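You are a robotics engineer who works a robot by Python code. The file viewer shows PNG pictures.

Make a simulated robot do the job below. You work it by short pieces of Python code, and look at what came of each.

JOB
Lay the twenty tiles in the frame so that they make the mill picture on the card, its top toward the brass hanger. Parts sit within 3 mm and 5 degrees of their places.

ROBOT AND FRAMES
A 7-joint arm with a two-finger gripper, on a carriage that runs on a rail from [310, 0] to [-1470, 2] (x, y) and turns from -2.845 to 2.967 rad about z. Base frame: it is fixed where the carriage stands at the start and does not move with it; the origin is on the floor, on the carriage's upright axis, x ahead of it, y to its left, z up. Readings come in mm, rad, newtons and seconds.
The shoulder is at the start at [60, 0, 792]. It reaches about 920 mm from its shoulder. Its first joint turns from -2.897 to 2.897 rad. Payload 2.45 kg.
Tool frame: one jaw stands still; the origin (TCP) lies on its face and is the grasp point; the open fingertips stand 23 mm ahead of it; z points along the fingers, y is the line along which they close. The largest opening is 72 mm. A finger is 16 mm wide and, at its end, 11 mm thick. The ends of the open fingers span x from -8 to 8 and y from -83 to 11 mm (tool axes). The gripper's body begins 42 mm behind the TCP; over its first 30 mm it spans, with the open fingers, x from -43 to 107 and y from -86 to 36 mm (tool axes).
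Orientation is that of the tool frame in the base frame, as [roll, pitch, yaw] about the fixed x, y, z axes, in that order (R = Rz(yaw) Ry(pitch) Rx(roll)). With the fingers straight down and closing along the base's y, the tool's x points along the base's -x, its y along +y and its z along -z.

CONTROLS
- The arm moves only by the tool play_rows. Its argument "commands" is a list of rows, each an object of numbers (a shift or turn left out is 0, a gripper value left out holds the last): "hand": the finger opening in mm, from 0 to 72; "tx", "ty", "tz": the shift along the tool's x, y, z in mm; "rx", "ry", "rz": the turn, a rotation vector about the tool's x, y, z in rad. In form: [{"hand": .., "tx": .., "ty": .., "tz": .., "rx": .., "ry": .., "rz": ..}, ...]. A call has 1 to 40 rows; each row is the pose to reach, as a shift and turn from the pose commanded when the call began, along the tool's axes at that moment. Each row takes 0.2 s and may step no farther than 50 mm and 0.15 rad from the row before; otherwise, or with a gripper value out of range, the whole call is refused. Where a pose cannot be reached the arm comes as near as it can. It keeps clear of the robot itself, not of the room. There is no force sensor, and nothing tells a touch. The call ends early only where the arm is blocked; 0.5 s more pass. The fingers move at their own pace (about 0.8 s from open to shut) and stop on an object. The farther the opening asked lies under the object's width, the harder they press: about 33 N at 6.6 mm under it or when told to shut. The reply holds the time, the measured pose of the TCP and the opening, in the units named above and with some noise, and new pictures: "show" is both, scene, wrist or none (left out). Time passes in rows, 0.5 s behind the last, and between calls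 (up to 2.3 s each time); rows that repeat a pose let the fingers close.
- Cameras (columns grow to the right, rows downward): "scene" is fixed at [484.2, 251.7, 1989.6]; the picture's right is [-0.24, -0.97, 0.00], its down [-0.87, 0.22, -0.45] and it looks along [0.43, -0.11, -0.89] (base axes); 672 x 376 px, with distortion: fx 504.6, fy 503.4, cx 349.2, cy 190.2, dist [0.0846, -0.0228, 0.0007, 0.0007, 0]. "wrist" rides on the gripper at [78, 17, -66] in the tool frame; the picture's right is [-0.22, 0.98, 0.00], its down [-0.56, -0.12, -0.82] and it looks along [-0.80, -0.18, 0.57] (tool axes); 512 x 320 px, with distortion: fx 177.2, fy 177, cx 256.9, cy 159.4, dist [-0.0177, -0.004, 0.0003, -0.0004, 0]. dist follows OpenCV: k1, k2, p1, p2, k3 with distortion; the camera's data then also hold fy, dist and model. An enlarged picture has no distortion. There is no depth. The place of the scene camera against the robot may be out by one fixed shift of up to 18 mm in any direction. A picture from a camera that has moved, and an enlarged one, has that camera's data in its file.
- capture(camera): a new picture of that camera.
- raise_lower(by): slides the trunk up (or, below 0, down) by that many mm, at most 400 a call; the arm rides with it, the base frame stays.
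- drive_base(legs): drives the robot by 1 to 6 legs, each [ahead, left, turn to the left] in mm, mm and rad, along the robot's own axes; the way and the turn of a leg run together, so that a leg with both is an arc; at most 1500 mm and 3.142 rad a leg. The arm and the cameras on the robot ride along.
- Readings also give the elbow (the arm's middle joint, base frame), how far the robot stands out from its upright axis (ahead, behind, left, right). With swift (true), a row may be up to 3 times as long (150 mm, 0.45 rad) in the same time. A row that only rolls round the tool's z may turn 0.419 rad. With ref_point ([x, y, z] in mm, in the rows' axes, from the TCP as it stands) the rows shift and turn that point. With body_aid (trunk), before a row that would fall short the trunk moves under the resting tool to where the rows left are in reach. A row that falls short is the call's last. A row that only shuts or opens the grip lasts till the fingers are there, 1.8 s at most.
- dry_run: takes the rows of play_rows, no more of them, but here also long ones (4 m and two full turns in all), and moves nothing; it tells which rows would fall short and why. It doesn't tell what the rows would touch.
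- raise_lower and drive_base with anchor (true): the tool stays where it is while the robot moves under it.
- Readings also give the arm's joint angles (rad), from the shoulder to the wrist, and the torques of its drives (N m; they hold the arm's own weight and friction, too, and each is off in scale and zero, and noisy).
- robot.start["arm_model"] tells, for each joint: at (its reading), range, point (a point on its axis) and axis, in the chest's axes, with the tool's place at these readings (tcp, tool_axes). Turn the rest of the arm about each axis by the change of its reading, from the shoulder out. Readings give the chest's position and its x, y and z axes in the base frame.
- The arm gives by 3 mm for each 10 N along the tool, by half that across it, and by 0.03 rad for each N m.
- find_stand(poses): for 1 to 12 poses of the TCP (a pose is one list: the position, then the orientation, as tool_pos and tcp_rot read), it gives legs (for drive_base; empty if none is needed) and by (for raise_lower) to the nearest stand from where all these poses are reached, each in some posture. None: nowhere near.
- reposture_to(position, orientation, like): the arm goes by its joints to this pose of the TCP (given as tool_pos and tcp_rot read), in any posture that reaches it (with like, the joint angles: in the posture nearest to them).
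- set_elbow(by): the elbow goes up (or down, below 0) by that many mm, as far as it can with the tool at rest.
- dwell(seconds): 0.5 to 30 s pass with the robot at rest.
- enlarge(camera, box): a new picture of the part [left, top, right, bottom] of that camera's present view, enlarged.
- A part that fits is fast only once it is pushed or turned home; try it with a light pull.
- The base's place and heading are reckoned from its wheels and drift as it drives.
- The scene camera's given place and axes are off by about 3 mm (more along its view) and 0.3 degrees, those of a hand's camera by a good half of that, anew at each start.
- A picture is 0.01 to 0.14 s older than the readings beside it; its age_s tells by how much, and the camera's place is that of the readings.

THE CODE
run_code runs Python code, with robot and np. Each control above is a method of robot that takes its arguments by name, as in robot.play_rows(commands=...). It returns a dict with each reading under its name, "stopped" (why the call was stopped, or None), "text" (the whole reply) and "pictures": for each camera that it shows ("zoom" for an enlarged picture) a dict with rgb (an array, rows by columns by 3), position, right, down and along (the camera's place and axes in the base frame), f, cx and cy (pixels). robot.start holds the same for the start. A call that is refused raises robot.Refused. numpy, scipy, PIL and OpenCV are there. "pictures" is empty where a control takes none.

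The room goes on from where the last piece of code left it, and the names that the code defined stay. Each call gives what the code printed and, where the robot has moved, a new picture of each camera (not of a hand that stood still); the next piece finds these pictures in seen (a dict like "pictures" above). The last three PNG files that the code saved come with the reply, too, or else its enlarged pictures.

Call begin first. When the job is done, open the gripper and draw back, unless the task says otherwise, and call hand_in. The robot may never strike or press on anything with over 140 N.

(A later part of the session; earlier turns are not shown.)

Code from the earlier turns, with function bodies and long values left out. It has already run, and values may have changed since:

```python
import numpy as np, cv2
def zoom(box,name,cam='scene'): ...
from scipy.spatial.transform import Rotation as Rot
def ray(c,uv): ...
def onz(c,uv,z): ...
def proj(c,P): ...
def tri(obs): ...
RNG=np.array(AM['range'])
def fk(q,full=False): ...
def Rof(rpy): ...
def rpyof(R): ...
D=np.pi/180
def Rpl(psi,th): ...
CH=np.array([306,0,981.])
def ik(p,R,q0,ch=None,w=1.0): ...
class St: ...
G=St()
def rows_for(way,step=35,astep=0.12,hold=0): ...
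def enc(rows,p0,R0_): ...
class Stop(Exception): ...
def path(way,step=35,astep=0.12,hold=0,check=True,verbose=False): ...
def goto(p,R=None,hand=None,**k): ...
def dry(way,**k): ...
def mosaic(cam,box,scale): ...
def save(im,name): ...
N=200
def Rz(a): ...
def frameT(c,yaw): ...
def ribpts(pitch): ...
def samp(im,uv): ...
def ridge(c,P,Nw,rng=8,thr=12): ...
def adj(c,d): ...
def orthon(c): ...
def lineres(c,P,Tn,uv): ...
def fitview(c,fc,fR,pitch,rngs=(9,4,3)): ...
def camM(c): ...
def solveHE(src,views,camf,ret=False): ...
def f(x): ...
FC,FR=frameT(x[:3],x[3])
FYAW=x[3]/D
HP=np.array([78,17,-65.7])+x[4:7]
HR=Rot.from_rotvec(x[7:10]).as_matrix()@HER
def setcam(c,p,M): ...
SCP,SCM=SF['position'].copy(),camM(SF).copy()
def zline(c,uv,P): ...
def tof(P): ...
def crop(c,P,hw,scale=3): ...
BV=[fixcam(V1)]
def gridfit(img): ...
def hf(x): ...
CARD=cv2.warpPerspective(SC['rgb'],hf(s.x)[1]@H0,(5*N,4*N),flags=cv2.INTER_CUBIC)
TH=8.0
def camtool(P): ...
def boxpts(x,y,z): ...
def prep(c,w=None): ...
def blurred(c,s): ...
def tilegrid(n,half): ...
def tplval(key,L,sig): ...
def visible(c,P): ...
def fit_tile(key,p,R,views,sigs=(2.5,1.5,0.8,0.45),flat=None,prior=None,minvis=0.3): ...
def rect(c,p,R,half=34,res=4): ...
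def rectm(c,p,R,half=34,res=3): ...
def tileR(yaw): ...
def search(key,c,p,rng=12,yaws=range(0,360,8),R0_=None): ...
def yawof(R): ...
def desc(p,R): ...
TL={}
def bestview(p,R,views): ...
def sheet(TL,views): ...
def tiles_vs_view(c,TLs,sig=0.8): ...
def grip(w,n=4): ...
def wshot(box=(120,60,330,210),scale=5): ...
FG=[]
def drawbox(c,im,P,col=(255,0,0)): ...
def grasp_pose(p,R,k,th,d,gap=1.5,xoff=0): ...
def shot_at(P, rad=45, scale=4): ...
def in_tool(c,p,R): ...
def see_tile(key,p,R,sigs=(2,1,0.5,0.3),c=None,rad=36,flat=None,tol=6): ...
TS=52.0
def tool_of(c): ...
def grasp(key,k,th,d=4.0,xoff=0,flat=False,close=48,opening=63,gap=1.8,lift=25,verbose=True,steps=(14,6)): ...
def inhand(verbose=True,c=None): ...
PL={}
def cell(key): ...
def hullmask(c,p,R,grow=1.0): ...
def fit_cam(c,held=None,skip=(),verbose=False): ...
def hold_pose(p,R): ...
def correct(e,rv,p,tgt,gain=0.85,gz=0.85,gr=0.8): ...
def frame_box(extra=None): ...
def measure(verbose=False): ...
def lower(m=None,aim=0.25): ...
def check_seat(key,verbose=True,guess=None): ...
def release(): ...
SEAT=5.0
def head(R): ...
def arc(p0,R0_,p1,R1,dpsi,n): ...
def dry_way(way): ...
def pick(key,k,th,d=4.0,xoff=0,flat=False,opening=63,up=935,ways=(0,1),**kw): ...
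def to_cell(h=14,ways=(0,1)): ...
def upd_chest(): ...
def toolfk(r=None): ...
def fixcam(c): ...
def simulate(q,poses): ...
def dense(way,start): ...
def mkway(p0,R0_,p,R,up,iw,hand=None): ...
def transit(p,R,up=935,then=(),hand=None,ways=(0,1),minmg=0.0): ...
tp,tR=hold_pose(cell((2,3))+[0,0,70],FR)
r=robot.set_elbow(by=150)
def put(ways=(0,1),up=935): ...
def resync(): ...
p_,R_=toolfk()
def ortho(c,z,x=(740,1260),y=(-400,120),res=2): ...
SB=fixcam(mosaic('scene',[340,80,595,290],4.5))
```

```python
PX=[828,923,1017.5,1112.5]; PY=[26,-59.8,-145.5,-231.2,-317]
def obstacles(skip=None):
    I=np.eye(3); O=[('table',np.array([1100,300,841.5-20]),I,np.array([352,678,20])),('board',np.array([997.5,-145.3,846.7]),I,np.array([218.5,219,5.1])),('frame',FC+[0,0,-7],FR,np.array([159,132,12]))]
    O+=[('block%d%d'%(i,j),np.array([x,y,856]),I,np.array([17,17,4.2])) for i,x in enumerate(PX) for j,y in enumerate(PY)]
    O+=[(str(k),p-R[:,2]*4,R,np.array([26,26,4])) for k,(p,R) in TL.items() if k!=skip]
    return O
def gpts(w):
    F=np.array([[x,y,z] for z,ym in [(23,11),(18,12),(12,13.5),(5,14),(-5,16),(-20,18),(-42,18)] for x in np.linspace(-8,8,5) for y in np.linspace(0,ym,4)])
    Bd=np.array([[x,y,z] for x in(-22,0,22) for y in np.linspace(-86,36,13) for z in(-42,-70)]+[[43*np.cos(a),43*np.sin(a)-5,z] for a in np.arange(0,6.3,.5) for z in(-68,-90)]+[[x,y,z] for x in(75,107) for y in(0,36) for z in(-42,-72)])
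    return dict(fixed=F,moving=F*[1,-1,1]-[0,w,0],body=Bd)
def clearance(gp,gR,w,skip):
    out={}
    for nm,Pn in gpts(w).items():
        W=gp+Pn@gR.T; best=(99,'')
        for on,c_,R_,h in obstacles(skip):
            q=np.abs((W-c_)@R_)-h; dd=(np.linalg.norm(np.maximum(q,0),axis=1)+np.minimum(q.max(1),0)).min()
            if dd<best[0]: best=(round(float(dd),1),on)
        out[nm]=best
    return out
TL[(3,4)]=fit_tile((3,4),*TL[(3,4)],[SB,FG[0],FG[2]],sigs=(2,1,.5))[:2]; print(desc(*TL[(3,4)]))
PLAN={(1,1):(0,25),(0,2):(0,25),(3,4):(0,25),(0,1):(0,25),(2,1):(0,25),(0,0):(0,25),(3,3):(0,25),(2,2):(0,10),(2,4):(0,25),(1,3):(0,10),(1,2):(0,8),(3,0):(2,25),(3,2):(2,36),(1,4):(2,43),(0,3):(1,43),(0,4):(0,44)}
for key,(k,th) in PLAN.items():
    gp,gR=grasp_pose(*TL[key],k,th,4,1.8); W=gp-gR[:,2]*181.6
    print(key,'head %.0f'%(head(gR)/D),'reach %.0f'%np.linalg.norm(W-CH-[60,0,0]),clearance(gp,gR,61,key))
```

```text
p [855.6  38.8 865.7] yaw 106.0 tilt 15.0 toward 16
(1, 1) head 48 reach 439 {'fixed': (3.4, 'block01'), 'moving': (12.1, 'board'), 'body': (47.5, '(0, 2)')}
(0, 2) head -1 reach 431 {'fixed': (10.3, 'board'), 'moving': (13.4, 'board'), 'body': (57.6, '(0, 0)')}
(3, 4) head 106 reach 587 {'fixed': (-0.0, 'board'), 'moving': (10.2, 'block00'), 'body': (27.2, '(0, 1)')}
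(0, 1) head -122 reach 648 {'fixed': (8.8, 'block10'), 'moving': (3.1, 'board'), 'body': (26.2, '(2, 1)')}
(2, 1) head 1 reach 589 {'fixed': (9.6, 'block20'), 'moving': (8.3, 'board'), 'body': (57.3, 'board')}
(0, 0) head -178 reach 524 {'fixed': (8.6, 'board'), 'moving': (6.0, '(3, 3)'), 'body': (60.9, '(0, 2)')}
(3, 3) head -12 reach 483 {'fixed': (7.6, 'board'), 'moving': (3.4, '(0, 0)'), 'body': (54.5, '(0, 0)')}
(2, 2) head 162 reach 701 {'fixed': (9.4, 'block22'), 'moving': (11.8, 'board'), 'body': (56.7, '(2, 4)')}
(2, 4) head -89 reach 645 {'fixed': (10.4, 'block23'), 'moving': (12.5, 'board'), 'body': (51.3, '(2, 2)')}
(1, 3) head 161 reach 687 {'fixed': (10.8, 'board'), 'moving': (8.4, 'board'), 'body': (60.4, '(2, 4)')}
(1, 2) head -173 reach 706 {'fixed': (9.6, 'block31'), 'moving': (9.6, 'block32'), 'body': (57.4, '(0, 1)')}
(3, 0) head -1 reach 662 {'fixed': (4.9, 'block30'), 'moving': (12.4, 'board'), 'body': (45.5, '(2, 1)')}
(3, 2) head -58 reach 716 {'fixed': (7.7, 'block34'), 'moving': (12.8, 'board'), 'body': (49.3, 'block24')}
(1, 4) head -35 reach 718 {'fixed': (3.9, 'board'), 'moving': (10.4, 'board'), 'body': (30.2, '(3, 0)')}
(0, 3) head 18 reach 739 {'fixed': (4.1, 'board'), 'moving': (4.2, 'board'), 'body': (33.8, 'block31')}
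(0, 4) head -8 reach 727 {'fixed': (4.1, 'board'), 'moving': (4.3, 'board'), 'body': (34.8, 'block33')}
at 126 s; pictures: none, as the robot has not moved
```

```python
def elbow_up(zmin=1100,by=70):
    if G.r['elbow'][2]<zmin:
        r=robot.set_elbow(by=by); G.r=r; r=robot.dwell(seconds=0.5); G.r=r; resync(); print('  elbow',r['elbow'],np.array(r['joint angles']))
def do(key,flat=True,**kw):
    print('==',key); k,th=PLAN[key]; pick(key,k,th,flat=flat,opening=62,**kw); return put()
goto(G.p+[0,0,50]); elbow_up(1200,60)
if do((1,1)): do((0,2))
```

```text
elbow [434.4, 355.4, 1165.0] [-1.48  1.07 -1.4   1.67  0.92  1.13  2.51]
== (1, 1)
  transit way 38: margin 1.25 elbow 1258 err 0.4 q [-0.4   0.65 -0.94  2.07  0.95  1.15  0.66] elbow [622.1, 75.7, 1290.6]
  hover 14 p [814.2 -44.2 867.1] yaw 47.9 tilt 0.0 toward 0 [(0, 0.19)] off [ 0.54 -1.03  0.9 ]
  hover 6 p [814.8 -44.8 867.4] yaw 47.9 tilt 0.0 toward 0 [(0, 0.19)] off [ 0.53  0.06 -0.1 ]
  down: to go (along, across, up) [ 0.43 -0.5  -1.08]
  down: to go (along, across, up) [-1.11 -0.21  0.29]
  width 50.7
  in hand [ -3.49 -25.4   20.36] lean 25.4 roll -0.1 skew 0.1 depths [ 4.37 -2.48  4.25 -2.6 ] [(0, 0.22)] w 50.7
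  transit way -38: margin 0.34 elbow 1091 err 0.3 q [-1.19  1.27 -1.31  1.22  0.94  1.18  2.66] elbow [550.0, 350.1, 1094.3]
  off [-1.    2.1  21.94] turn [ 0.07 -0.26 -0.16] tips 17.54 | ribs 34 tiles 2 fk [-0.1  0.1  0.6]
  off [ 0.59  0.79 14.38] turn [-0.   -0.23 -0.15] tips 10.00 | ribs 32 tiles 2 fk [ 0.4 -0.6  0.5]
  off [ 0.26 -0.22 14.4 ] turn [ 0.23  0.23 -0.17] tips 9.96 | ribs 30 tiles 2 fk [ 0.  -0.4  0.3]
  off [ 0.53 -1.03  6.22] turn [ 0.19  0.13 -0.16] tips 1.74 | ribs 25 tiles 1 fk [-0.2  0.3 -0.2]
  off [ 0.4  -1.04  6.24] turn [ 0.15  0.16 -0.15] tips 1.79 | ribs 24 tiles 1 fk [-0.2  0.4 -0.2]
  off [0.8  0.52 5.33] turn [-0.48 -0.    0.27] tips 1.03 | ribs 26 tiles 1 fk [-0.2  1.   0.3]
  off [0.89 0.54 5.26] turn [-0.23  0.01  0.11] tips 0.90 | ribs 26 tiles 1 fk [0.  0.4 0.2]
  off [0.78 0.44 4.96] turn [ 0.14 -0.19  0.1 ] tips 0.57 | ribs 27 tiles 1 fk [-0.3  0.1 -0.3]
  SEAT (1, 1) off [0.45 0.42 4.88] turn [ 0.06  0.03 -0.05] [(0, 0.14)] | ribs 34 tiles 2
  seated (1, 1) 4
== (0, 2)
  transit way -11: margin 0.84 elbow 1198 err 0.5 q [-0.4   0.76 -1.16  2.12  1.22  1.01  1.21] elbow [648.8, 82.0, 1267.1]
Traceback (most recent call last):
  File "code40", line 8, in <module>
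    if do((1,1)): do((0,2))
                  ~~^^^^^^^
  File "code40", line 6, in do
    print('==',key); k,th=PLAN[key]; pick(key,k,th,flat=flat,opening=62,**kw); return put()
                                     ~~~~^^^^^^^^^^^^^^^^^^^^^^^^^^^^^^^^^^^^
  File "code34", line 30, in pick
    p,R,info,c=see_tile(key,p,R); TL[key]=(p,R) if not flat else (p,tileR(yawof(R)))
               ~~~~~~~~^^^^^^^^^
  File "code28", line 11, in see_tile
    save(c['rgb'],'c.png'); raise Stop('tile %s not where expected: %s %s'%(key,desc(p2,R2),info))
                            ^^^^^^^^^^^^^^^^^^^^^^^^^^^^^^^^^^^^^^^^^^^^^^^^^^^^^^^^^^^^^^^^^^^^^^
Stop: tile (0, 2) not where expected: p [ 829.1 -135.5  863.6] yaw -9.0 tilt 36.2 toward 47 [(0, 0.76)]
at 155 s; pictures: scene, wrist, a.png, c.png
```

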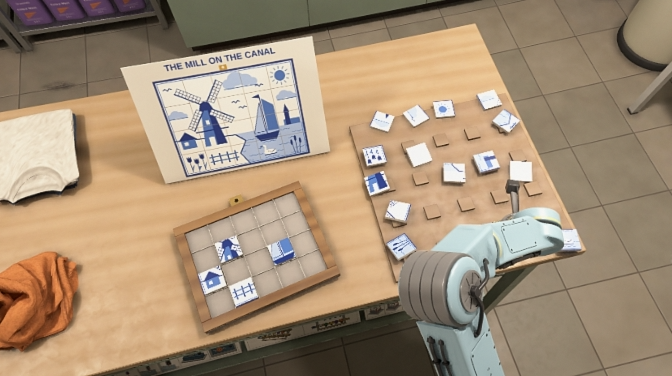

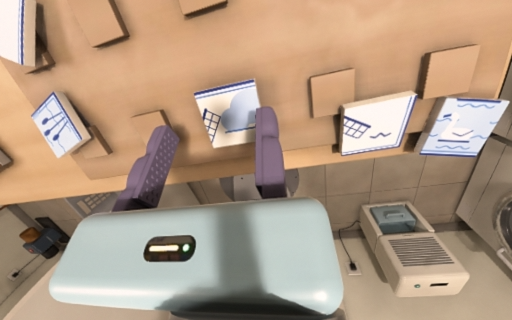

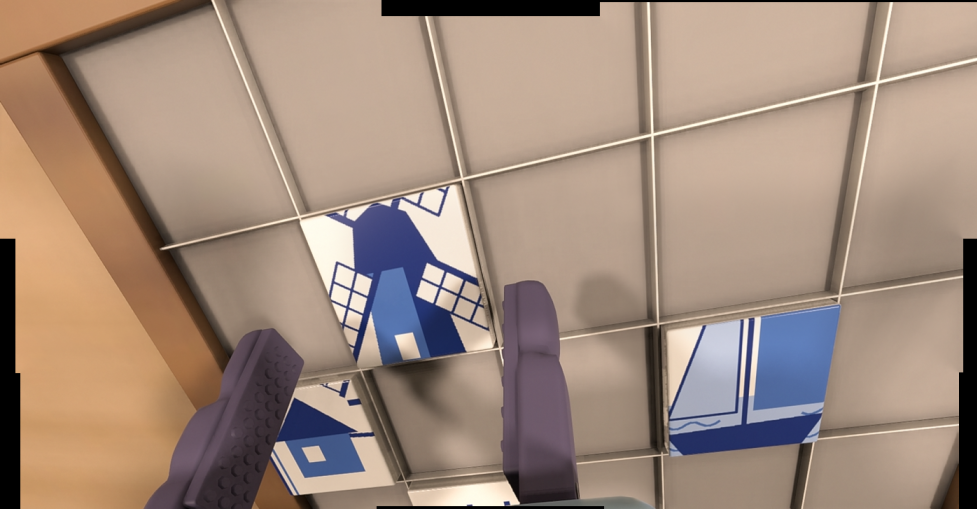

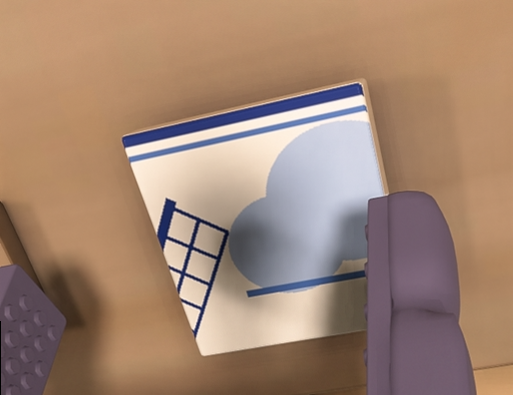

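```python
def feat(rgb):
    a=rgb.astype(np.float32); return 150*(a[...,0]+4)/(a[...,2]+4)
def feat_c(rgb): return np.minimum(feat(rgb),235)
FCARD=feat_c(CARD)
TPL={(r_,c_):cv2.copyMakeBorder(FCARD[r_*N+4:(r_+1)*N-4,c_*N+4:(c_+1)*N-4],4,4,4,4,cv2.BORDER_REPLICATE) for r_ in range(4) for c_ in range(5)}
_prep=prep
def prep(c,w=None):
    if c.get('ver')!=2:
        _prep(c,w); c['red']=feat_c(c['rgb']); c['blur']={}; c['ver']=2
    return c
c=G.c; key=(0,2)
for sg in [(2,1,.5,.3),(1.2,.6,.3)]:
    p,R,info=fit_tile(key,*TL[key],[c],sigs=sg); print(desc(p,R),info)
for key in [(1,2),(2,2),(1,3),(0,1),(0,0),(3,3),(1,0)]:
    p,R,info=fit_tile(key,*TL[key],[SB]+BV,sigs=(1.5,.8,.5)); print(key,desc(p,R),info)
```

```text
p [ 828.5 -146.3  868.4] yaw -0.2 tilt 0.2 toward -42 [(0, 0.17)]
p [ 828.5 -146.3  868.4] yaw -0.2 tilt 0.2 toward -35 [(0, 0.17)]
(1, 2) p [1081.2  -76.6  865.5] yaw -172.9 tilt 11.6 toward -175 [(1, 0.38), (3, 0.18), (4, 0.29), (5, 0.21)]
(2, 2) p [1008.8 -144.2  868.4] yaw 161.8 tilt 0.8 toward -57 [(0, 0.22), (1, 0.27), (2, 0.15), (3, 0.3), (4, 0.1), (5, 0.17)]
(1, 3) p [ 973.8 -305.7  864.6] yaw 161.1 tilt 9.3 toward 168 [(1, 0.2), (4, 0.11), (5, 0.23)]
(0, 1) p [942.7  20.6 867.8] yaw -120.8 tilt 13.2 toward -1 [(0, 0.28), (2, 0.24), (5, 0.39)]
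(0, 0) p [ 794.3 -264.4  864. ] yaw -178.2 tilt 14.3 toward 180 [(0, 0.23), (1, 0.34), (5, 0.2)]
(3, 3) p [ 779.5 -339.1  860. ] yaw -12.3 tilt 0.7 toward -164 [(0, 0.28), (1, 0.31), (5, 0.18)]
(1, 0) p [1202.7 -311.4  859.5] yaw 3.8 tilt 0.9 toward -38 [(0, 0.33), (1, 0.44), (4, 0.11)]
at 155 s; pictures: none, as the robot has not moved
```

```python
def see_tile(key,p,R,sigs=(2,1,0.5,0.3),c=None,rad=36,flat=None,tol=6):
    c=shot_at(p,rad) if c is None else c; G.c=c
    for sg in (sigs,(1,.5,.3)):
        p2,R2,info=fit_tile(key,p,R,[c],sigs=sg,flat=flat)
        if info and info[0][1]<0.55 and np.linalg.norm(p2-p)<tol and Rot.from_matrix(R2@R.T).magnitude()<8*D: return p2,R2,info,c
    save(c['rgb'],'c.png'); raise Stop('tile %s not where expected: %s %s'%(key,desc(p2,R2),info))
def lower(m=None,aim=0.25):
    key=G.hold[0]; e,rv,tips,p,R=measure() if m is None else m
    side=[(key[0],key[1]-1),(key[0],key[1]+1)]
    obst=SEAT if any(k_ in PL or not 0<=k_[1]<5 for k_ in side) else 0
    hov=SEAT+TH+1.8
    if obst==0: aim=0.2
    for it in range(6):
        correct(e,rv,p,[aim,0,hov],gain=0.9 if it==0 else 0.8,gz=1.0 if it==0 else 0.4,gr=0.7); e,rv,tips,p,R=measure()
        if abs(e[0]-aim)<0.6 and abs(e[1])<0.6 and abs(rv[2])<0.5*D: break
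    top=max(obst+0.8+(e[2]-tips),SEAT+0.6)
    if obst==0:   # a stop just over the ribs before entering the cell
        for it in range(4):
            correct(e,rv,p,[aim,0,9.3],gain=0.7,gz=0.9 if it==0 else 0.4,gr=0.5); e,rv,tips,p,R=measure()
            if abs(e[0]-aim)<0.55 and abs(e[1])<0.55: break
    for it in range(7):
        correct(e,rv,p,[aim,0,top],gain=0.65,gz=0.9 if it==0 else 0.6,gr=0.5); e,rv,tips,p,R=measure()
        if e[2]<6.8 and np.hypot(*rv[:2])<1.5*D and np.abs(e[:2]).max()<1.4: return True
        if abs(e[0]-aim)<0.5 and abs(e[1])<0.5 and abs(rv[2])<0.5*D and e[2]-top<0.8: return True
    return False
key=(0,2); TL[key]=fit_tile(key,TL[key][0],tileR(-0.2),[c],sigs=(1,.5),flat='z')[:2]
grasp(key,0,25,flat=True,opening=62)
if put(): do((3,4),flat=False,d=3.7)
```

```text
hover 14 p [ 828.7 -146.   868. ] yaw -0.1 tilt 0.0 toward 0 [(0, 0.17)] off [-0.06 -1.17 -0.71]
  hover 6 p [ 828.4 -147.1  868.1] yaw -0.2 tilt 0.0 toward 0 [(0, 0.2)] off [ 1.59 -0.11 -0.13]
  down: to go (along, across, up) [-0.26 -0.66 -0.03]
  width 50.8
  in hand [ -4.37 -25.32  20.22] lean 25.3 roll 0.1 skew 0.2 depths [ 4.01 -2.83  4.12 -2.72] [(0, 0.2)] w 50.8
  transit way 10: margin 0.38 elbow 1078 err 0.3 q [-1.    1.28 -1.28  1.06  0.92  1.21  2.62] elbow [607.3, 310.4, 1082.6]
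  off [-1.81  1.04 22.67] turn [ 0.23 -0.27 -0.17] tips 18.43 | ribs 16 tiles 1 fk [ 0.2 -0.   0.1]
  off [ 0.6   1.35 14.94] turn [ 0.14 -0.29 -0.17] tips 10.81 | ribs 17 tiles 1 fk [-0.   0.2  0.4]
  off [ 0.71 -0.79 14.67] turn [-0.28 -0.13 -0.14] tips 10.60 | ribs 16 tiles 1 fk [ 0.2 -0.4 -0.2]
  off [ 0.53 -0.92 13.81] turn [-0.08  0.08  0.21] tips 9.63 | ribs 22 tiles 1 fk [ 0.3 -0.2 -0. ]
  off [ 0.07  0.5  14.96] turn [-0.11  0.12  0.17] tips 10.75 | ribs 18 tiles 1 fk [ 0.3 -0.3  0.3]
  off [ 1.95 -0.    9.34] turn [-0.23  0.18  0.16] tips 5.24 | ribs 22 tiles 0 fk [0.  0.2 0.7]
  off [-0.48  0.1  10.18] turn [ 0.34 -0.17 -0.29] tips 6.05 | ribs 12 tiles 0 fk [ 0.3 -0.6  0.1]
  off [-0.46 -0.01 10.04] turn [ 0.22 -0.11 -0.22] tips 5.95 | ribs 16 tiles 0 fk [ 0.3 -0.6  0.1]
  off [0.93 0.47 8.99] turn [-0.17  0.12  0.19] tips 4.84 | ribs 16 tiles 0 fk [ 0.4 -0.1  0.3]
  off [ 0.41 -0.44  5.83] turn [-0.21 -0.    0.22] tips 1.73 | ribs 17 tiles 0 fk [ 0.6 -0.4  1.1]
  SEAT (0, 2) off [-0.05 -0.44  5.11] turn [-0.22 -0.01  0.14] [(0, 0.18)] | ribs 22 tiles 1
  seated (0, 2) 5
== (3, 4)
  transit way 96: margin 1.08 elbow 1211 err 0.2 q [-0.29  0.84 -0.53  1.46  0.15  1.72  0.39] elbow [684.7, 73.2, 1227.8]
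  hover 14 p [855.4  38.7 865.6] yaw 106.1 tilt 15.1 toward 17 [(0, 0.35)] off [-0.65 -0.85 -0.55]
  hover 6 p [854.9  38.3 866.2] yaw 106.0 tilt 15.5 toward 16 [(0, 0.37)] off [ 0.14  0.35 -0.85]
  down: to go (along, across, up) [-0.31 -1.67 -0.06]
  down: to go (along, across, up) [ 0.86  0.3  -0.42]
  width 50.7
  in hand [ -5.26 -25.51  20.26] lean 24.7 roll -0.6 skew 0.2 depths [ 3.91 -2.76  3.34 -3.34] [(0, 0.36)] w 50.7
  transit way -96: margin 0.87 elbow 1205 err 0.4 q [-1.24  0.95 -1.21  1.94  1.19  0.88  2.06] elbow [509.7, 307.1, 1207.1]
  off [-1.08  0.39 23.79] turn [ 1.3  -0.7  -0.33] tips 19.68 | ribs 16 tiles 2 fk [ 0.4 -0.2  0.2]
  off [ 0.01 -0.06 14.52] turn [ 0.4  -0.34 -0.38] tips 10.30 | ribs 10 tiles 2 fk [ 0.3 -0.4  0.5]
  off [0.95 0.1  9.36] turn [-0.21 -0.17  0.24] tips 5.06 | ribs 12 tiles 2 fk [0.4 0.3 0.6]
  off [ 0.05  0.56 10.17] turn [-0.12 -0.25  0.15] tips 5.85 | ribs 13 tiles 2 fk [ 0.1 -0.   0. ]
  off [ 0.69 -0.55 10.41] turn [ 0.01  0.27 -0.32] tips 5.93 | ribs 11 tiles 2 fk [ 0.4 -0.3  0.7]
  off [ 0.39 -0.71 10.07] turn [0.02 0.16 0.2 ] tips 5.56 | ribs 13 tiles 2 fk [ 0.4 -0.2 -0. ]
  off [0.9  0.31 9.9 ] turn [-0.06  0.19  0.19] tips 5.38 | ribs 13 tiles 2 fk [ 0.2 -0.4  0.5]
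  off [0.38 1.06 9.57] turn [-0.21 -0.26 -0.31] tips 5.34 | ribs 11 tiles 2 fk [ 0.2 -0.8  0.5]
  off [-0.02 -0.03 10.47] turn [ 0.28 -0.16  0.05] tips 6.12 | ribs 10 tiles 2 fk [ 0.3 -0.7  0.2]
  SEAT (3, 4) off [-0.12 -0.47  5.49] turn [ 0.46 -0.07 -0.08] [(0, 0.24)] | ribs 9 tiles 2
  seated (3, 4) 6
at 194 s; pictures: scene, wrist, a.png
```

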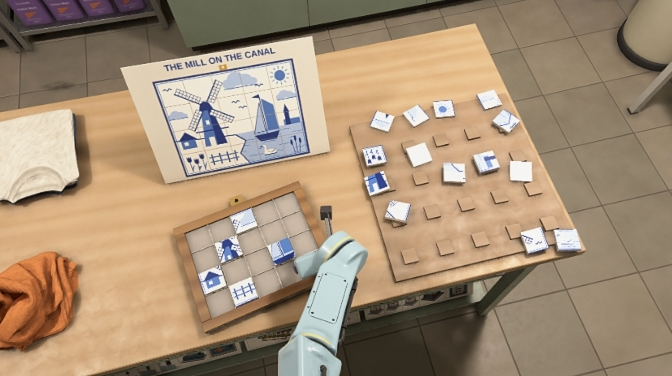

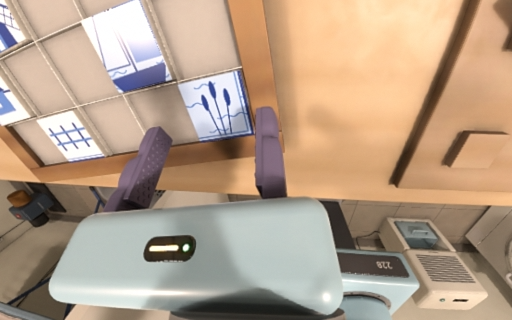

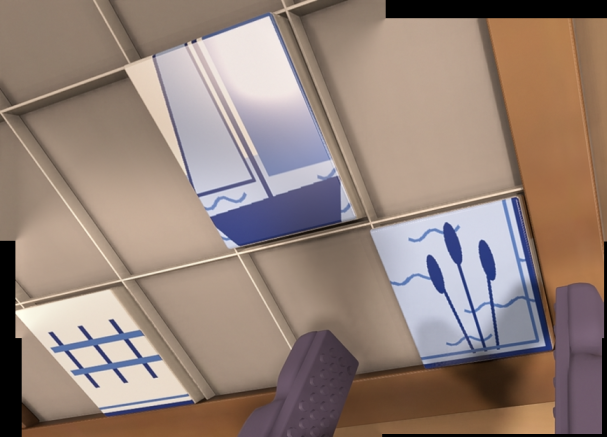

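```python
def correct(e,rv,p,tgt,gain=0.85,gz=0.85,gr=0.8):
    rv=np.where(np.abs(rv)>np.array([.7,.7,.4])*D,rv,0)
    dR=Rot.from_rotvec(-gr*(FR@rv)).as_matrix(); er=np.array(tgt)-e
    de=er*[gain,gain,gz]; de[:2]=np.sign(er[:2])*np.maximum(np.abs(er[:2])*0.45,np.abs(er[:2])-0.6)
    return goto(p+dR@(G.p-p)+FR@de,dR@G.R,hold=1,step=6)
if do((0,1),flat=False): do((2,1),flat=False)
```

```text
== (0, 1)
Traceback (most recent call last):
  File "code43", line 7, in <module>
    if do((0,1),flat=False): do((2,1),flat=False)
       ~~^^^^^^^^^^^^^^^^^^
  File "code40", line 6, in do
    print('==',key); k,th=PLAN[key]; pick(key,k,th,flat=flat,opening=62,**kw); return put()
                                     ~~~~^^^^^^^^^^^^^^^^^^^^^^^^^^^^^^^^^^^^
  File "code34", line 29, in pick
    transit(gp+R[:,2]*32,gR,then=[(gp,gR)],hand=opening,up=up,ways=ways)
    ~~~~~~~^^^^^^^^^^^^^^^^^^^^^^^^^^^^^^^^^^^^^^^^^^^^^^^^^^^^^^^^^^^^^
  File "code36", line 43, in transit
    raise Stop('no way: '+' || '.join(msgs))
Stop: no way: way -132: margin -0.83 elbow 1031 err 0.1 || way 228: margin 0.79 elbow 1187 err 0.1would fall short: row 16, 17, 18, 19, 20, 21, 22 (row 16: joint 6, 7 at its end (1 is at the shoulder); short by 2.0 mm and 1.03 rad; another posture of the arm reaches the last pose; with body_aid the robot looks for a place from which the rows are in reach)
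at 194 s; pictures: scene, wrist
```

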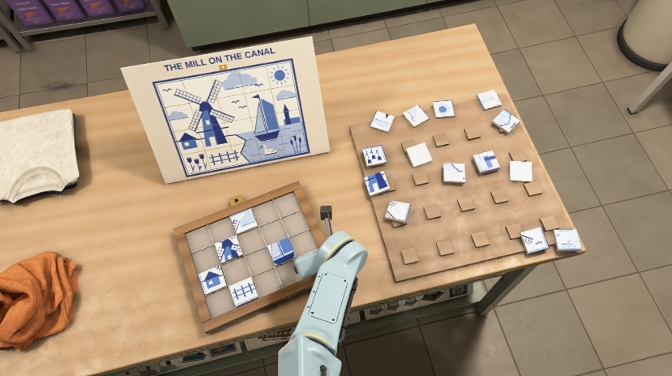

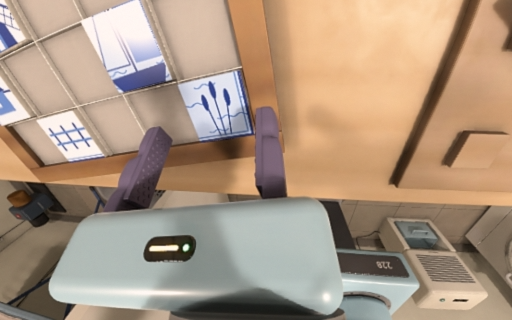

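```python
def enc(rows,p0,R0_):
    out=[]; prev=np.zeros(3)
    for pp,RR,h in rows:
        t=R0_.T@(pp-p0); rv=Rot.from_matrix(R0_.T@RR).as_rotvec(); a=np.linalg.norm(rv)
        if a>1e-6:
            alt=rv*(1-2*np.pi/a)
            if np.linalg.norm(alt-prev)<np.linalg.norm(rv-prev): rv=alt
        prev=rv
        d=dict(tx=t[0],ty=t[1],tz=t[2],rx=rv[0],ry=rv[1],rz=rv[2])
        if h is not None: d['hand']=h
        out.append({k:float(v) for k,v in d.items()})
    return out
if do((0,1),flat=False): do((2,1),flat=False)
```

```text
== (0, 1)
  transit way 228: margin 0.79 elbow 1187 err 0.1 q [-0.2   0.93 -0.08  1.13 -0.86  1.93 -1.5 ] elbow [709.4, 66.7, 1195.4]
  hover 14 p [942.7  21.1 865.9] yaw -120.6 tilt 13.5 toward -2 [(0, 0.18)] off [ 0.62 -0.71 -0.93]
  hover 6 p [942.7  21.1 865.5] yaw -120.5 tilt 13.3 toward -3 [(0, 0.15)] off [ 0.3  -0.51 -1.12]
  down: to go (along, across, up) [-1.42 -0.95  0.12]
  width 50.9
  in hand [ -3.3  -25.34  21.03] lean 25.7 roll 0.2 skew 0.4 depths [ 3.74 -3.19  3.89 -3.04] [(0, 0.2)] w 50.9
  transit way 131: margin 0.36 elbow 1137 err 0.3 q [-0.46  1.08  0.43  0.91 -1.04  1.04 -2.58] elbow [692.5, 180.9, 1142.2]
  off [-0.52  2.32 21.83] turn [ 0.73 -0.58 -0.18] tips 17.43 | ribs 14 tiles 2 fk [ 0.6 -0.3  1.9]
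  off [-0.31  1.07 14.77] turn [ 0.31 -0.5  -0.18] tips 10.48 | ribs 18 tiles 2 fk [0.1 0.2 0.7]
  off [ 0.26 -0.58 14.41] turn [ 0.28 -0.49 -0.17] tips 10.12 | ribs 14 tiles 2 fk [-0.2  0.3  1. ]
  off [-0.44  0.16 11.22] turn [ 0.2  -0.42 -0.19] tips 7.00 | ribs 12 tiles 2 fk [-0.2  0.4  0.9]
  off [ 0.55 -0.68 10.85] turn [ 0.3  -0.43 -0.15] tips 6.55 | ribs 11 tiles 2 fk [0.3 0.1 1.1]
  off [ 0.82 -0.64  9.83] turn [ 0.33 -0.36 -0.18] tips 5.54 | ribs 15 tiles 2 fk [-0.2  0.3  1.3]
  off [ 1.26  0.37 10.53] turn [ 0.18 -0.37 -0.19] tips 6.28 | ribs 13 tiles 2 fk [0.2 0.4 2.2]
  off [ 0.96 -0.56  9.23] turn [ 0.15 -0.45 -0.16] tips 5.02 | ribs 16 tiles 2 fk [0.2 0.2 1.2]
  off [ 0.91 -0.52 10.3 ] turn [ 0.32 -0.37 -0.19] tips 5.98 | ribs 12 tiles 2 fk [-0.   0.4  0.4]
  off [-0.02 -0.03 10.19] turn [ 0.22 -0.41 -0.19] tips 5.95 | ribs 11 tiles 2 fk [ 0.4 -0.3  1.1]
not centred, still holding
at 218 s; pictures: scene, wrist, a.png
```

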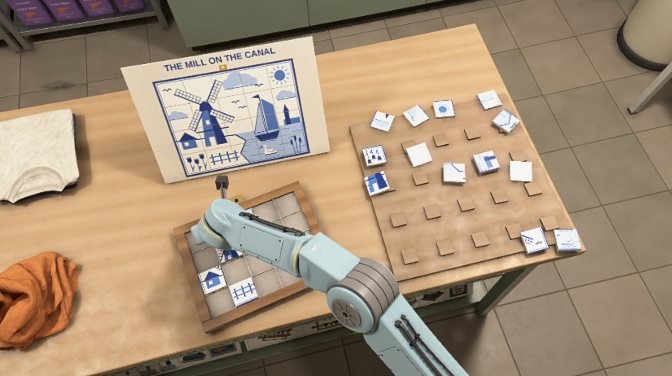

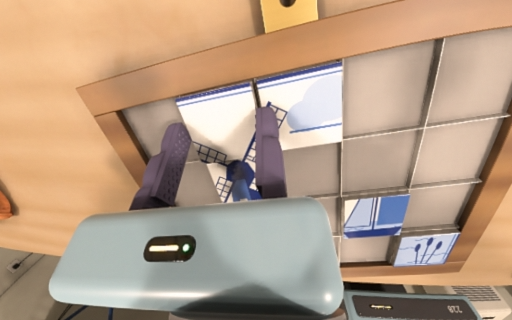

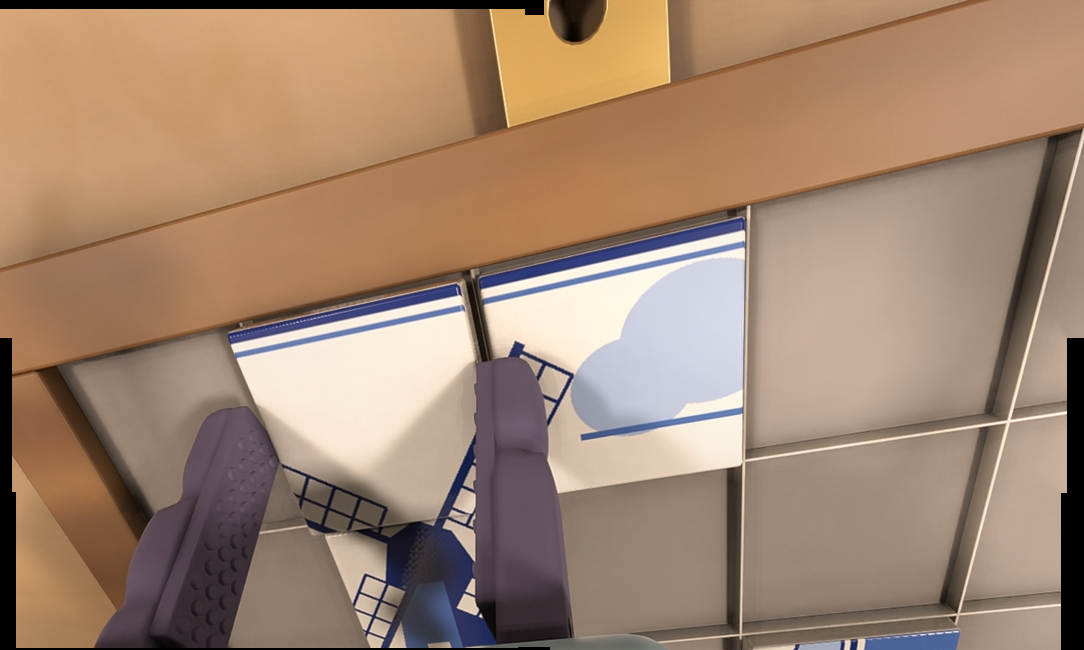

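```python
def lower(m=None,aim=0.25):
    key=G.hold[0]; e,rv,tips,p,R=measure() if m is None else m
    side=[(key[0],key[1]-1),(key[0],key[1]+1)]
    obst=SEAT if any(k_ in PL or not 0<=k_[1]<5 for k_ in side) else 0
    hov=SEAT+TH+1.8; aim=0.2 if obst==0 else 0.35
    for it in range(6):
        correct(e,rv,p,[aim,0,hov],gz=1.0 if it==0 else 0.4,gr=0.7); e,rv,tips,p,R=measure()
        if abs(e[0]-aim)<0.7 and abs(e[1])<0.7 and abs(rv[2])<0.5*D: break
    top=max(obst+0.8+(e[2]-tips),SEAT+0.6)
    if obst==0:
        for it in range(5):
            correct(e,rv,p,[aim,0,9.3],gz=0.9 if it==0 else 0.4,gr=0.5); e,rv,tips,p,R=measure()
            if abs(e[0]-aim)<0.6 and abs(e[1])<0.6: break
    for it in range(12):
        correct(e,rv,p,[aim,0,top],gz=0.9 if it==0 else 0.5,gr=0.5); e,rv,tips,p,R=measure()
        if e[2]<6.8 and np.hypot(*rv[:2])<1.5*D and np.abs(e[:2]).max()<1.4: return True
        if abs(e[0]-aim)<0.5 and abs(e[1])<0.55 and abs(rv[2])<0.5*D and e[2]-top<1.0: return True
    return False
if release(): do((2,1),flat=False)
```

```text
SEAT (0, 1) off [-0.36  0.3   4.97] turn [-0.38 -0.12  0.04] [(0, 0.16)] | ribs 20 tiles 3
== (2, 1)
  transit way -8: margin 0.30 elbow 1218 err 0.2 q [ 0.06  0.78  0.32  1.47 -1.09  0.79 -2.66] elbow [677.5, -7.6, 1249.7]
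  hover 14 p [1027.    51.7  864.2] yaw 1.6 tilt 14.7 toward 89 [(0, 0.12)] off [-0.66 -1.28 -0.7 ]
  hover 6 p [1027.4   51.2  864.7] yaw 1.4 tilt 13.9 toward 88 [(0, 0.12)] off [-0.26 -0.75  0.92]
  down: to go (along, across, up) [-0.09 -0.69 -1.52]
  down: to go (along, across, up) [-0.21 -1.23  0.08]
  down: to go (along, across, up) [ 0.16  0.02 -0.49]
  down: to go (along, across, up) [ 0.26  0.35 -0.67]
  width 50.9
  in hand [ -5.   -25.71  20.68] lean 25.0 roll 0.6 skew 0.1 depths [ 3.1  -3.65  3.64 -3.11] [(0, 0.15)] w 50.9
  transit way 8: margin 0.50 elbow 1226 err 0.4 q [-0.47  0.82  0.39  1.47 -1.09  0.8  -2.18] elbow [647.1, 162.3, 1232.8]
  off [ 0.84 -0.03 21.97] turn [ 0.4  -1.53 -0.18] tips 17.37 | ribs 18 tiles 5 fk [ 0.9 -0.4 -0.3]
  off [-0.18 -0.06 16.61] turn [ 0.48 -0.41 -0.23] tips 12.24 | ribs 9 tiles 4 fk [-0.2  0.7  0.1]
  off [-0.13  0.1  10.87] turn [ 0.41 -0.42 -0.17] tips 6.56 | ribs 10 tiles 4 fk [-0.3  0.1  0.4]
  SEAT (2, 1) off [-0.2  -0.02  5.22] turn [-0.48 -0.51 -0.34] [(0, 0.09)] | ribs 10 tiles 5
  seated (2, 1) 8
at 238 s; pictures: scene, wrist, a.png
```

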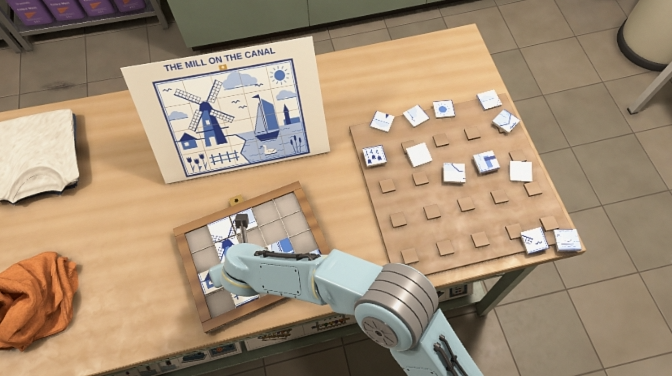

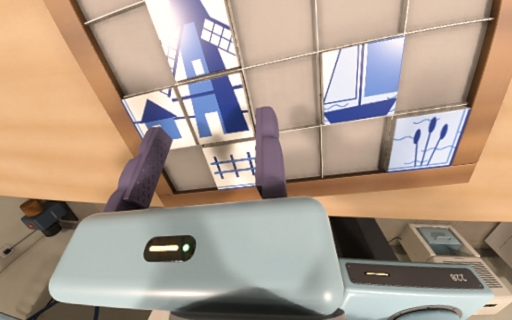

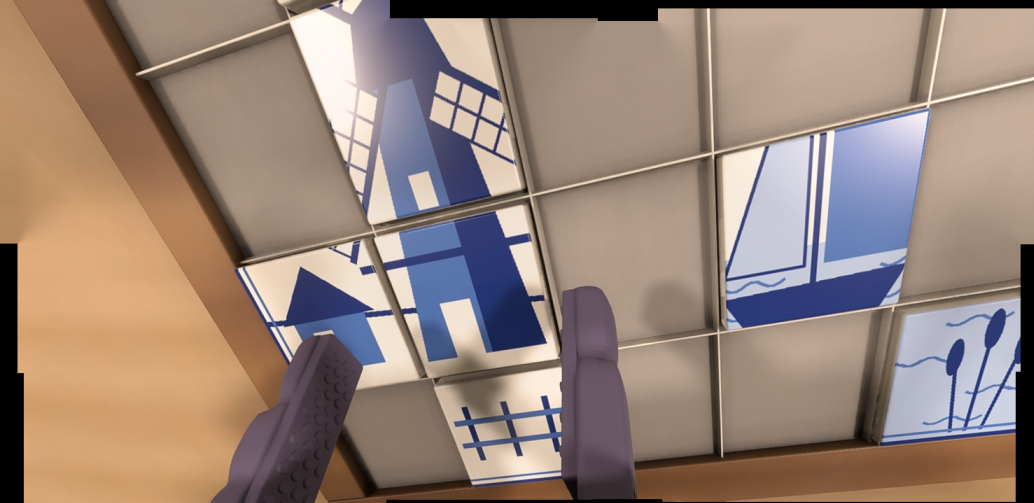

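```python
def do(key,flat=True,opening=62,**kw):
    print('==',key); k,th=PLAN[key]; pick(key,k,th,flat=flat,opening=opening,**kw); return put()
def measure(verbose=False):
    key,pt,Rt=G.hold; c=wshot(frame_box(),3.2); inhand(False,c); key,pt,Rt=G.hold
    tp,tR=tool_of(c); q=fit_cam(c,(tp+tR@pt,tR@Rt),verbose=verbose); tp,tR=tool_of(c); G.c=c
    p,R=tp+tR@pt,tR@Rt; e=(p-cell(key))@FR; rv=Rot.from_matrix(FR.T@R).as_rotvec()
    tips=min(((tp+tR@[x_,y_,23])-FC)[2] for x_ in(-8,8) for y_ in(0,-TS))
    print('  off',e.round(1),'turn',(rv/D).round(1),'tips %.1f'%tips,'|',q['nrib'],len(q['tiles']))
    return e,rv,tips,p,R
PLAN[(0,0)]=(0,29)
print(clearance(*grasp_pose(*TL[(0,0)],0,29,4,1.8),60,(0,0)))
do((0,0),flat=False,opening=60)
```

```text
{'fixed': (8.4, 'board'), 'moving': (7.3, '(3, 3)'), 'body': (59.1, 'block03')}
== (0, 0)
  transit way -188: margin 1.37 elbow 1271 err 0.4 q [ 0.3   0.62 -0.23  1.75 -0.34  1.19 -0.85] elbow [617.5, -86.4, 1290.1]
  hover 14 p [ 793.9 -264.7  863.7] yaw -178.1 tilt 14.2 toward -180 [(0, 0.33)] off [ 1.77 -1.46 -1.11]
  hover 6 p [ 794.  -264.4  863.7] yaw -178.1 tilt 14.1 toward 180 [(0, 0.3)] off [ 1.07 -1.83 -1.59]
  down: to go (along, across, up) [ 0.62 -1.2  -0.61]
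  down: to go (along, across, up) [ 0.03 -0.92  0.86]
  down: to go (along, across, up) [ 0.13  0.15 -0.36]
  width 50.6
  in hand [ -4.79 -25.47  20.54] lean 28.4 roll -0.7 skew 0.0 depths [ 4.02 -3.59  3.36 -4.24] [(0, 0.34)] w 50.6
  transit way 188: margin 0.37 elbow 1112 err 0.3 q [-0.57  1.15  0.41  0.74 -1.06  1.09 -2.57] elbow [681.5, 222.1, 1112.3]
  off [-2.   0.8 20.9] turn [ 0.2 -0.6 -0.2] tips 16.8 | 3 3
  off [ 1.4  1.  15.8] turn [ 0.2 -0.7 -0.2] tips 11.7 | 0 3
  off [ 0.6  0.2 14.8] turn [ 0.2  0.1 -0.2] tips 10.4 | 3 3
  off [ 0.4 -0.6 11.6] turn [ 0.1  0.1 -0.2] tips 7.3 | 2 3
  off [ 0.3 -0.4 10.1] turn [ 0.2  0.1 -0.2] tips 5.7 | 2 3
  SEAT (0, 0) off [-0.59 -0.22  4.88] turn [-0.16 -0.22 -0.07] [(0, 0.16)] | ribs 1 tiles 4
  seated (0, 0) 9
at 266 s; pictures: scene, wrist, a.png
```

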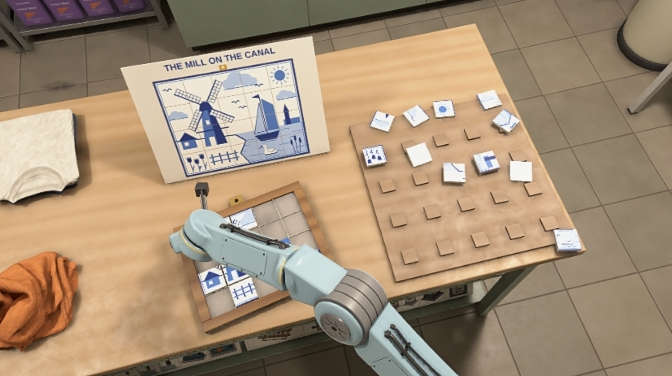

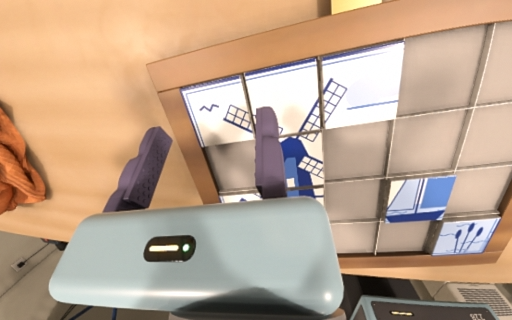

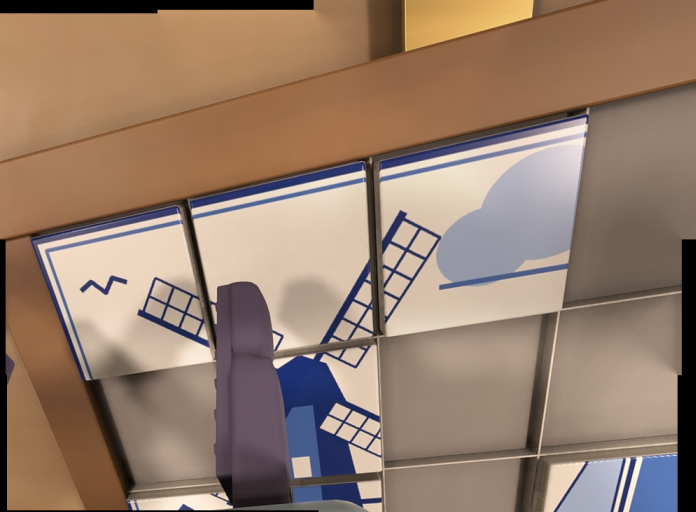

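```python
def scene_check(update=False,img='b.png'):
    c=fixcam(mosaic('scene',[178,186,334,324],6)); prep(c); G.sc=c; out={}
    for key in sorted(PL):
        p,R,info=fit_tile(key,*PL[key],[c],sigs=(1.2,.6),flat=FC[2]+SEAT)
        e=(p-cell(key))@FR; e0=(PL[key][0]-cell(key))@FR; out[key]=(p,R,info)
        print(key,'scene',e[:2],'%.1f'%(yawof(R)-FYAW),'wrist',e0[:2],info)
    if img: save(rect(c,FC+[0,0,SEAT],FR,half=165,res=3)[60:-60],img)
    return out
pick((3,3),0,25,flat=True,opening=62)
o=scene_check()
```

```text
Traceback (most recent call last):
  File "code47", line 10, in <module>
    pick((3,3),0,25,flat=True,opening=62)
    ~~~~^^^^^^^^^^^^^^^^^^^^^^^^^^^^^^^^^
  File "code34", line 29, in pick
    transit(gp+R[:,2]*32,gR,then=[(gp,gR)],hand=opening,up=up,ways=ways)
    ~~~~~~~^^^^^^^^^^^^^^^^^^^^^^^^^^^^^^^^^^^^^^^^^^^^^^^^^^^^^^^^^^^^^
  File "code36", line 43, in transit
    raise Stop('no way: '+' || '.join(msgs))
Stop: no way: way -22: margin -0.27 elbow 1261 err 0.2
at 266 s; pictures: none, as the robot has not moved
```

```python
print('==',(2,4)); pick((2,4),0,25,flat=True,opening=62)
o=scene_check()
if put(): do((2,2))
```

```text
== (2, 4)
  transit way -99: margin 0.99 elbow 1195 err 0.2 q [ 0.24  0.88 -0.    1.21 -0.83  1.17 -1.87] elbow [694.5, -78.5, 1209.1]
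  hover 14 p [1018.3 -232.4  867. ] yaw -89.0 tilt 0.0 toward 0 [(0, 0.07)] off [ 2.98 -1.26 -0.88]
  hover 6 p [1017.9 -232.8  867. ] yaw -89.0 tilt 0.0 toward 0 [(0, 0.08)] off [ 3.16 -0.77 -0.  ]
  down: to go (along, across, up) [ 0.24  0.07 -0.85]
  down: to go (along, across, up) [ 0.23 -0.03 -0.34]
  width 50.5
  in hand [ -4.63 -25.45  20.24] lean 25.2 roll -0.7 skew 0.4 depths [ 4.23 -2.59  3.62 -3.2 ] [(0, 0.07)] w 50.5
(0, 0) scene [-0.68 -0.2 ] -0.1 wrist [-0.52 -0.21] [(0, 0.15)]
(0, 1) scene [-0.44  0.26] 0.0 wrist [-0.38  0.29] [(0, 0.16)]
(0, 2) scene [-0.16 -0.51] 0.1 wrist [-0.11 -0.46] [(0, 0.18)]
(1, 1) scene [0.48 0.42] -0.0 wrist [0.5  0.44] [(0, 0.07)]
(2, 0) scene [-0.81  0.1 ] 0.0 wrist [-0.68  0.13] [(0, 0.07)]
(2, 1) scene [-0.3  -0.21] -0.5 wrist [-0.27 -0.1 ] [(0, 0.05)]
(2, 3) scene [0.27 0.43] 0.2 wrist [0.26 0.59] [(0, 0.14)]
(3, 1) scene [ 0.13 -0.77] -0.0 wrist [ 0.16 -0.68] [(0, 0.07)]
(3, 4) scene [-0.47 -0.68] -0.0 wrist [-0.28 -0.58] [(0, 0.11)]
  transit way 99: margin 0.65 elbow 1265 err 0.4 q [-0.15  0.7   0.41  1.74 -1.06  0.53 -2.24] elbow [649.2, 52.3, 1271.7]
  off [ 0.8  1.7 22.1] turn [ 0.  -0.1 -0.4] tips 18.2 | 15 5
  off [-0.1  0.6 14.8] turn [ 0.1 -0.2  0.1] tips 10.8 | 16 4
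  off [ 0.5 -0.6 10.6] turn [ 0.1 -0.2  0.1] tips 6.6 | 16 4
  off [ 0.5 -0.5 10.3] turn [ 0.1 -0.2  0.1] tips 6.4 | 16 4
  SEAT (2, 4) off [-0.22 -0.14  5.47] turn [-0.19 -0.2  -0.25] [(0, 0.08)] | ribs 17 tiles 5
  seated (2, 4) 10
== (2, 2)
  transit way -208: margin 0.96 elbow 1134 err 0.2 q [ 0.11  1.06 -0.2   0.78 -0.37  1.79 -0.5 ] elbow [736.3, -54.0, 1146.8]
  hover 14 p [1008.4 -143.8  867.6] yaw 161.5 tilt 0.0 toward 0 [(0, 0.39)] off [ 1.77 -0.57 -1.57]
  hover 6 p [1009.2 -143.4  867.5] yaw 161.7 tilt 0.0 toward 0 [(0, 0.32)] off [ 1.41 -1.91 -2.39]
  down: to go (along, across, up) [-0.87 -0.76  0.45]
  width 51.5
  in hand [  0.41 -25.65  20.28] lean 9.2 roll -1.2 skew -0.2 depths [4.57 2.01 3.48 0.93] [(0, 0.42)] w 51.5
  transit way -152: margin 0.36 elbow 1173 err 0.3 q [-1.07  1.   -0.94  1.38  0.56  1.19  2.65] elbow [567.1, 296.1, 1178.6]
  off [-0.1  0.5 21.3] turn [-0.7 -3.   2.1] tips 16.1 | 7 7
  off [-0.1  0.6 15.2] turn [-0.9 -2.8  1.1] tips 9.5 | 3 7
Traceback (most recent call last):
  File "code45", line 8, in lower
    correct(e,rv,p,[aim,0,hov],gz=1.0 if it==0 else 0.4,gr=0.7); e,rv,tips,p,R=measure()
                                                                               ~~~~~~~^^
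  File "code46", line 5, in measure
    key,pt,Rt=G.hold; c=wshot(frame_box(),3.2); inhand(False,c); key,pt,Rt=G.hold
                                                ~~~~~~^^^^^^^^^
  File "code29", line 32, in inhand
    p,R,info,c=see_tile(key,tp+tR@pt,tR@Rt,sigs=(2,1,.5,.3),c=c,tol=8); pt,Rt=in_tool(c,p,R); G.hold=(key,pt,Rt)
               ~~~~~~~~^^^^^^^^^^^^^^^^^^^^^^^^^^^^^^^^^^^^^^^^^^^^^^^
  File "code42", line 7, in see_tile
    save(c['rgb'],'c.png'); raise Stop('tile %s not where expected: %s %s'%(key,desc(p2,R2),info))
                            ^^^^^^^^^^^^^^^^^^^^^^^^^^^^^^^^^^^^^^^^^^^^^^^^^^^^^^^^^^^^^^^^^^^^^^
Stop: tile (2, 2) not where expected: p [895.1 370.4 866.3] yaw 13.5 tilt 7.6 toward 59 [(0, 0.44)]
at 307 s; pictures: scene, wrist, b.png, a.png, c.png
```

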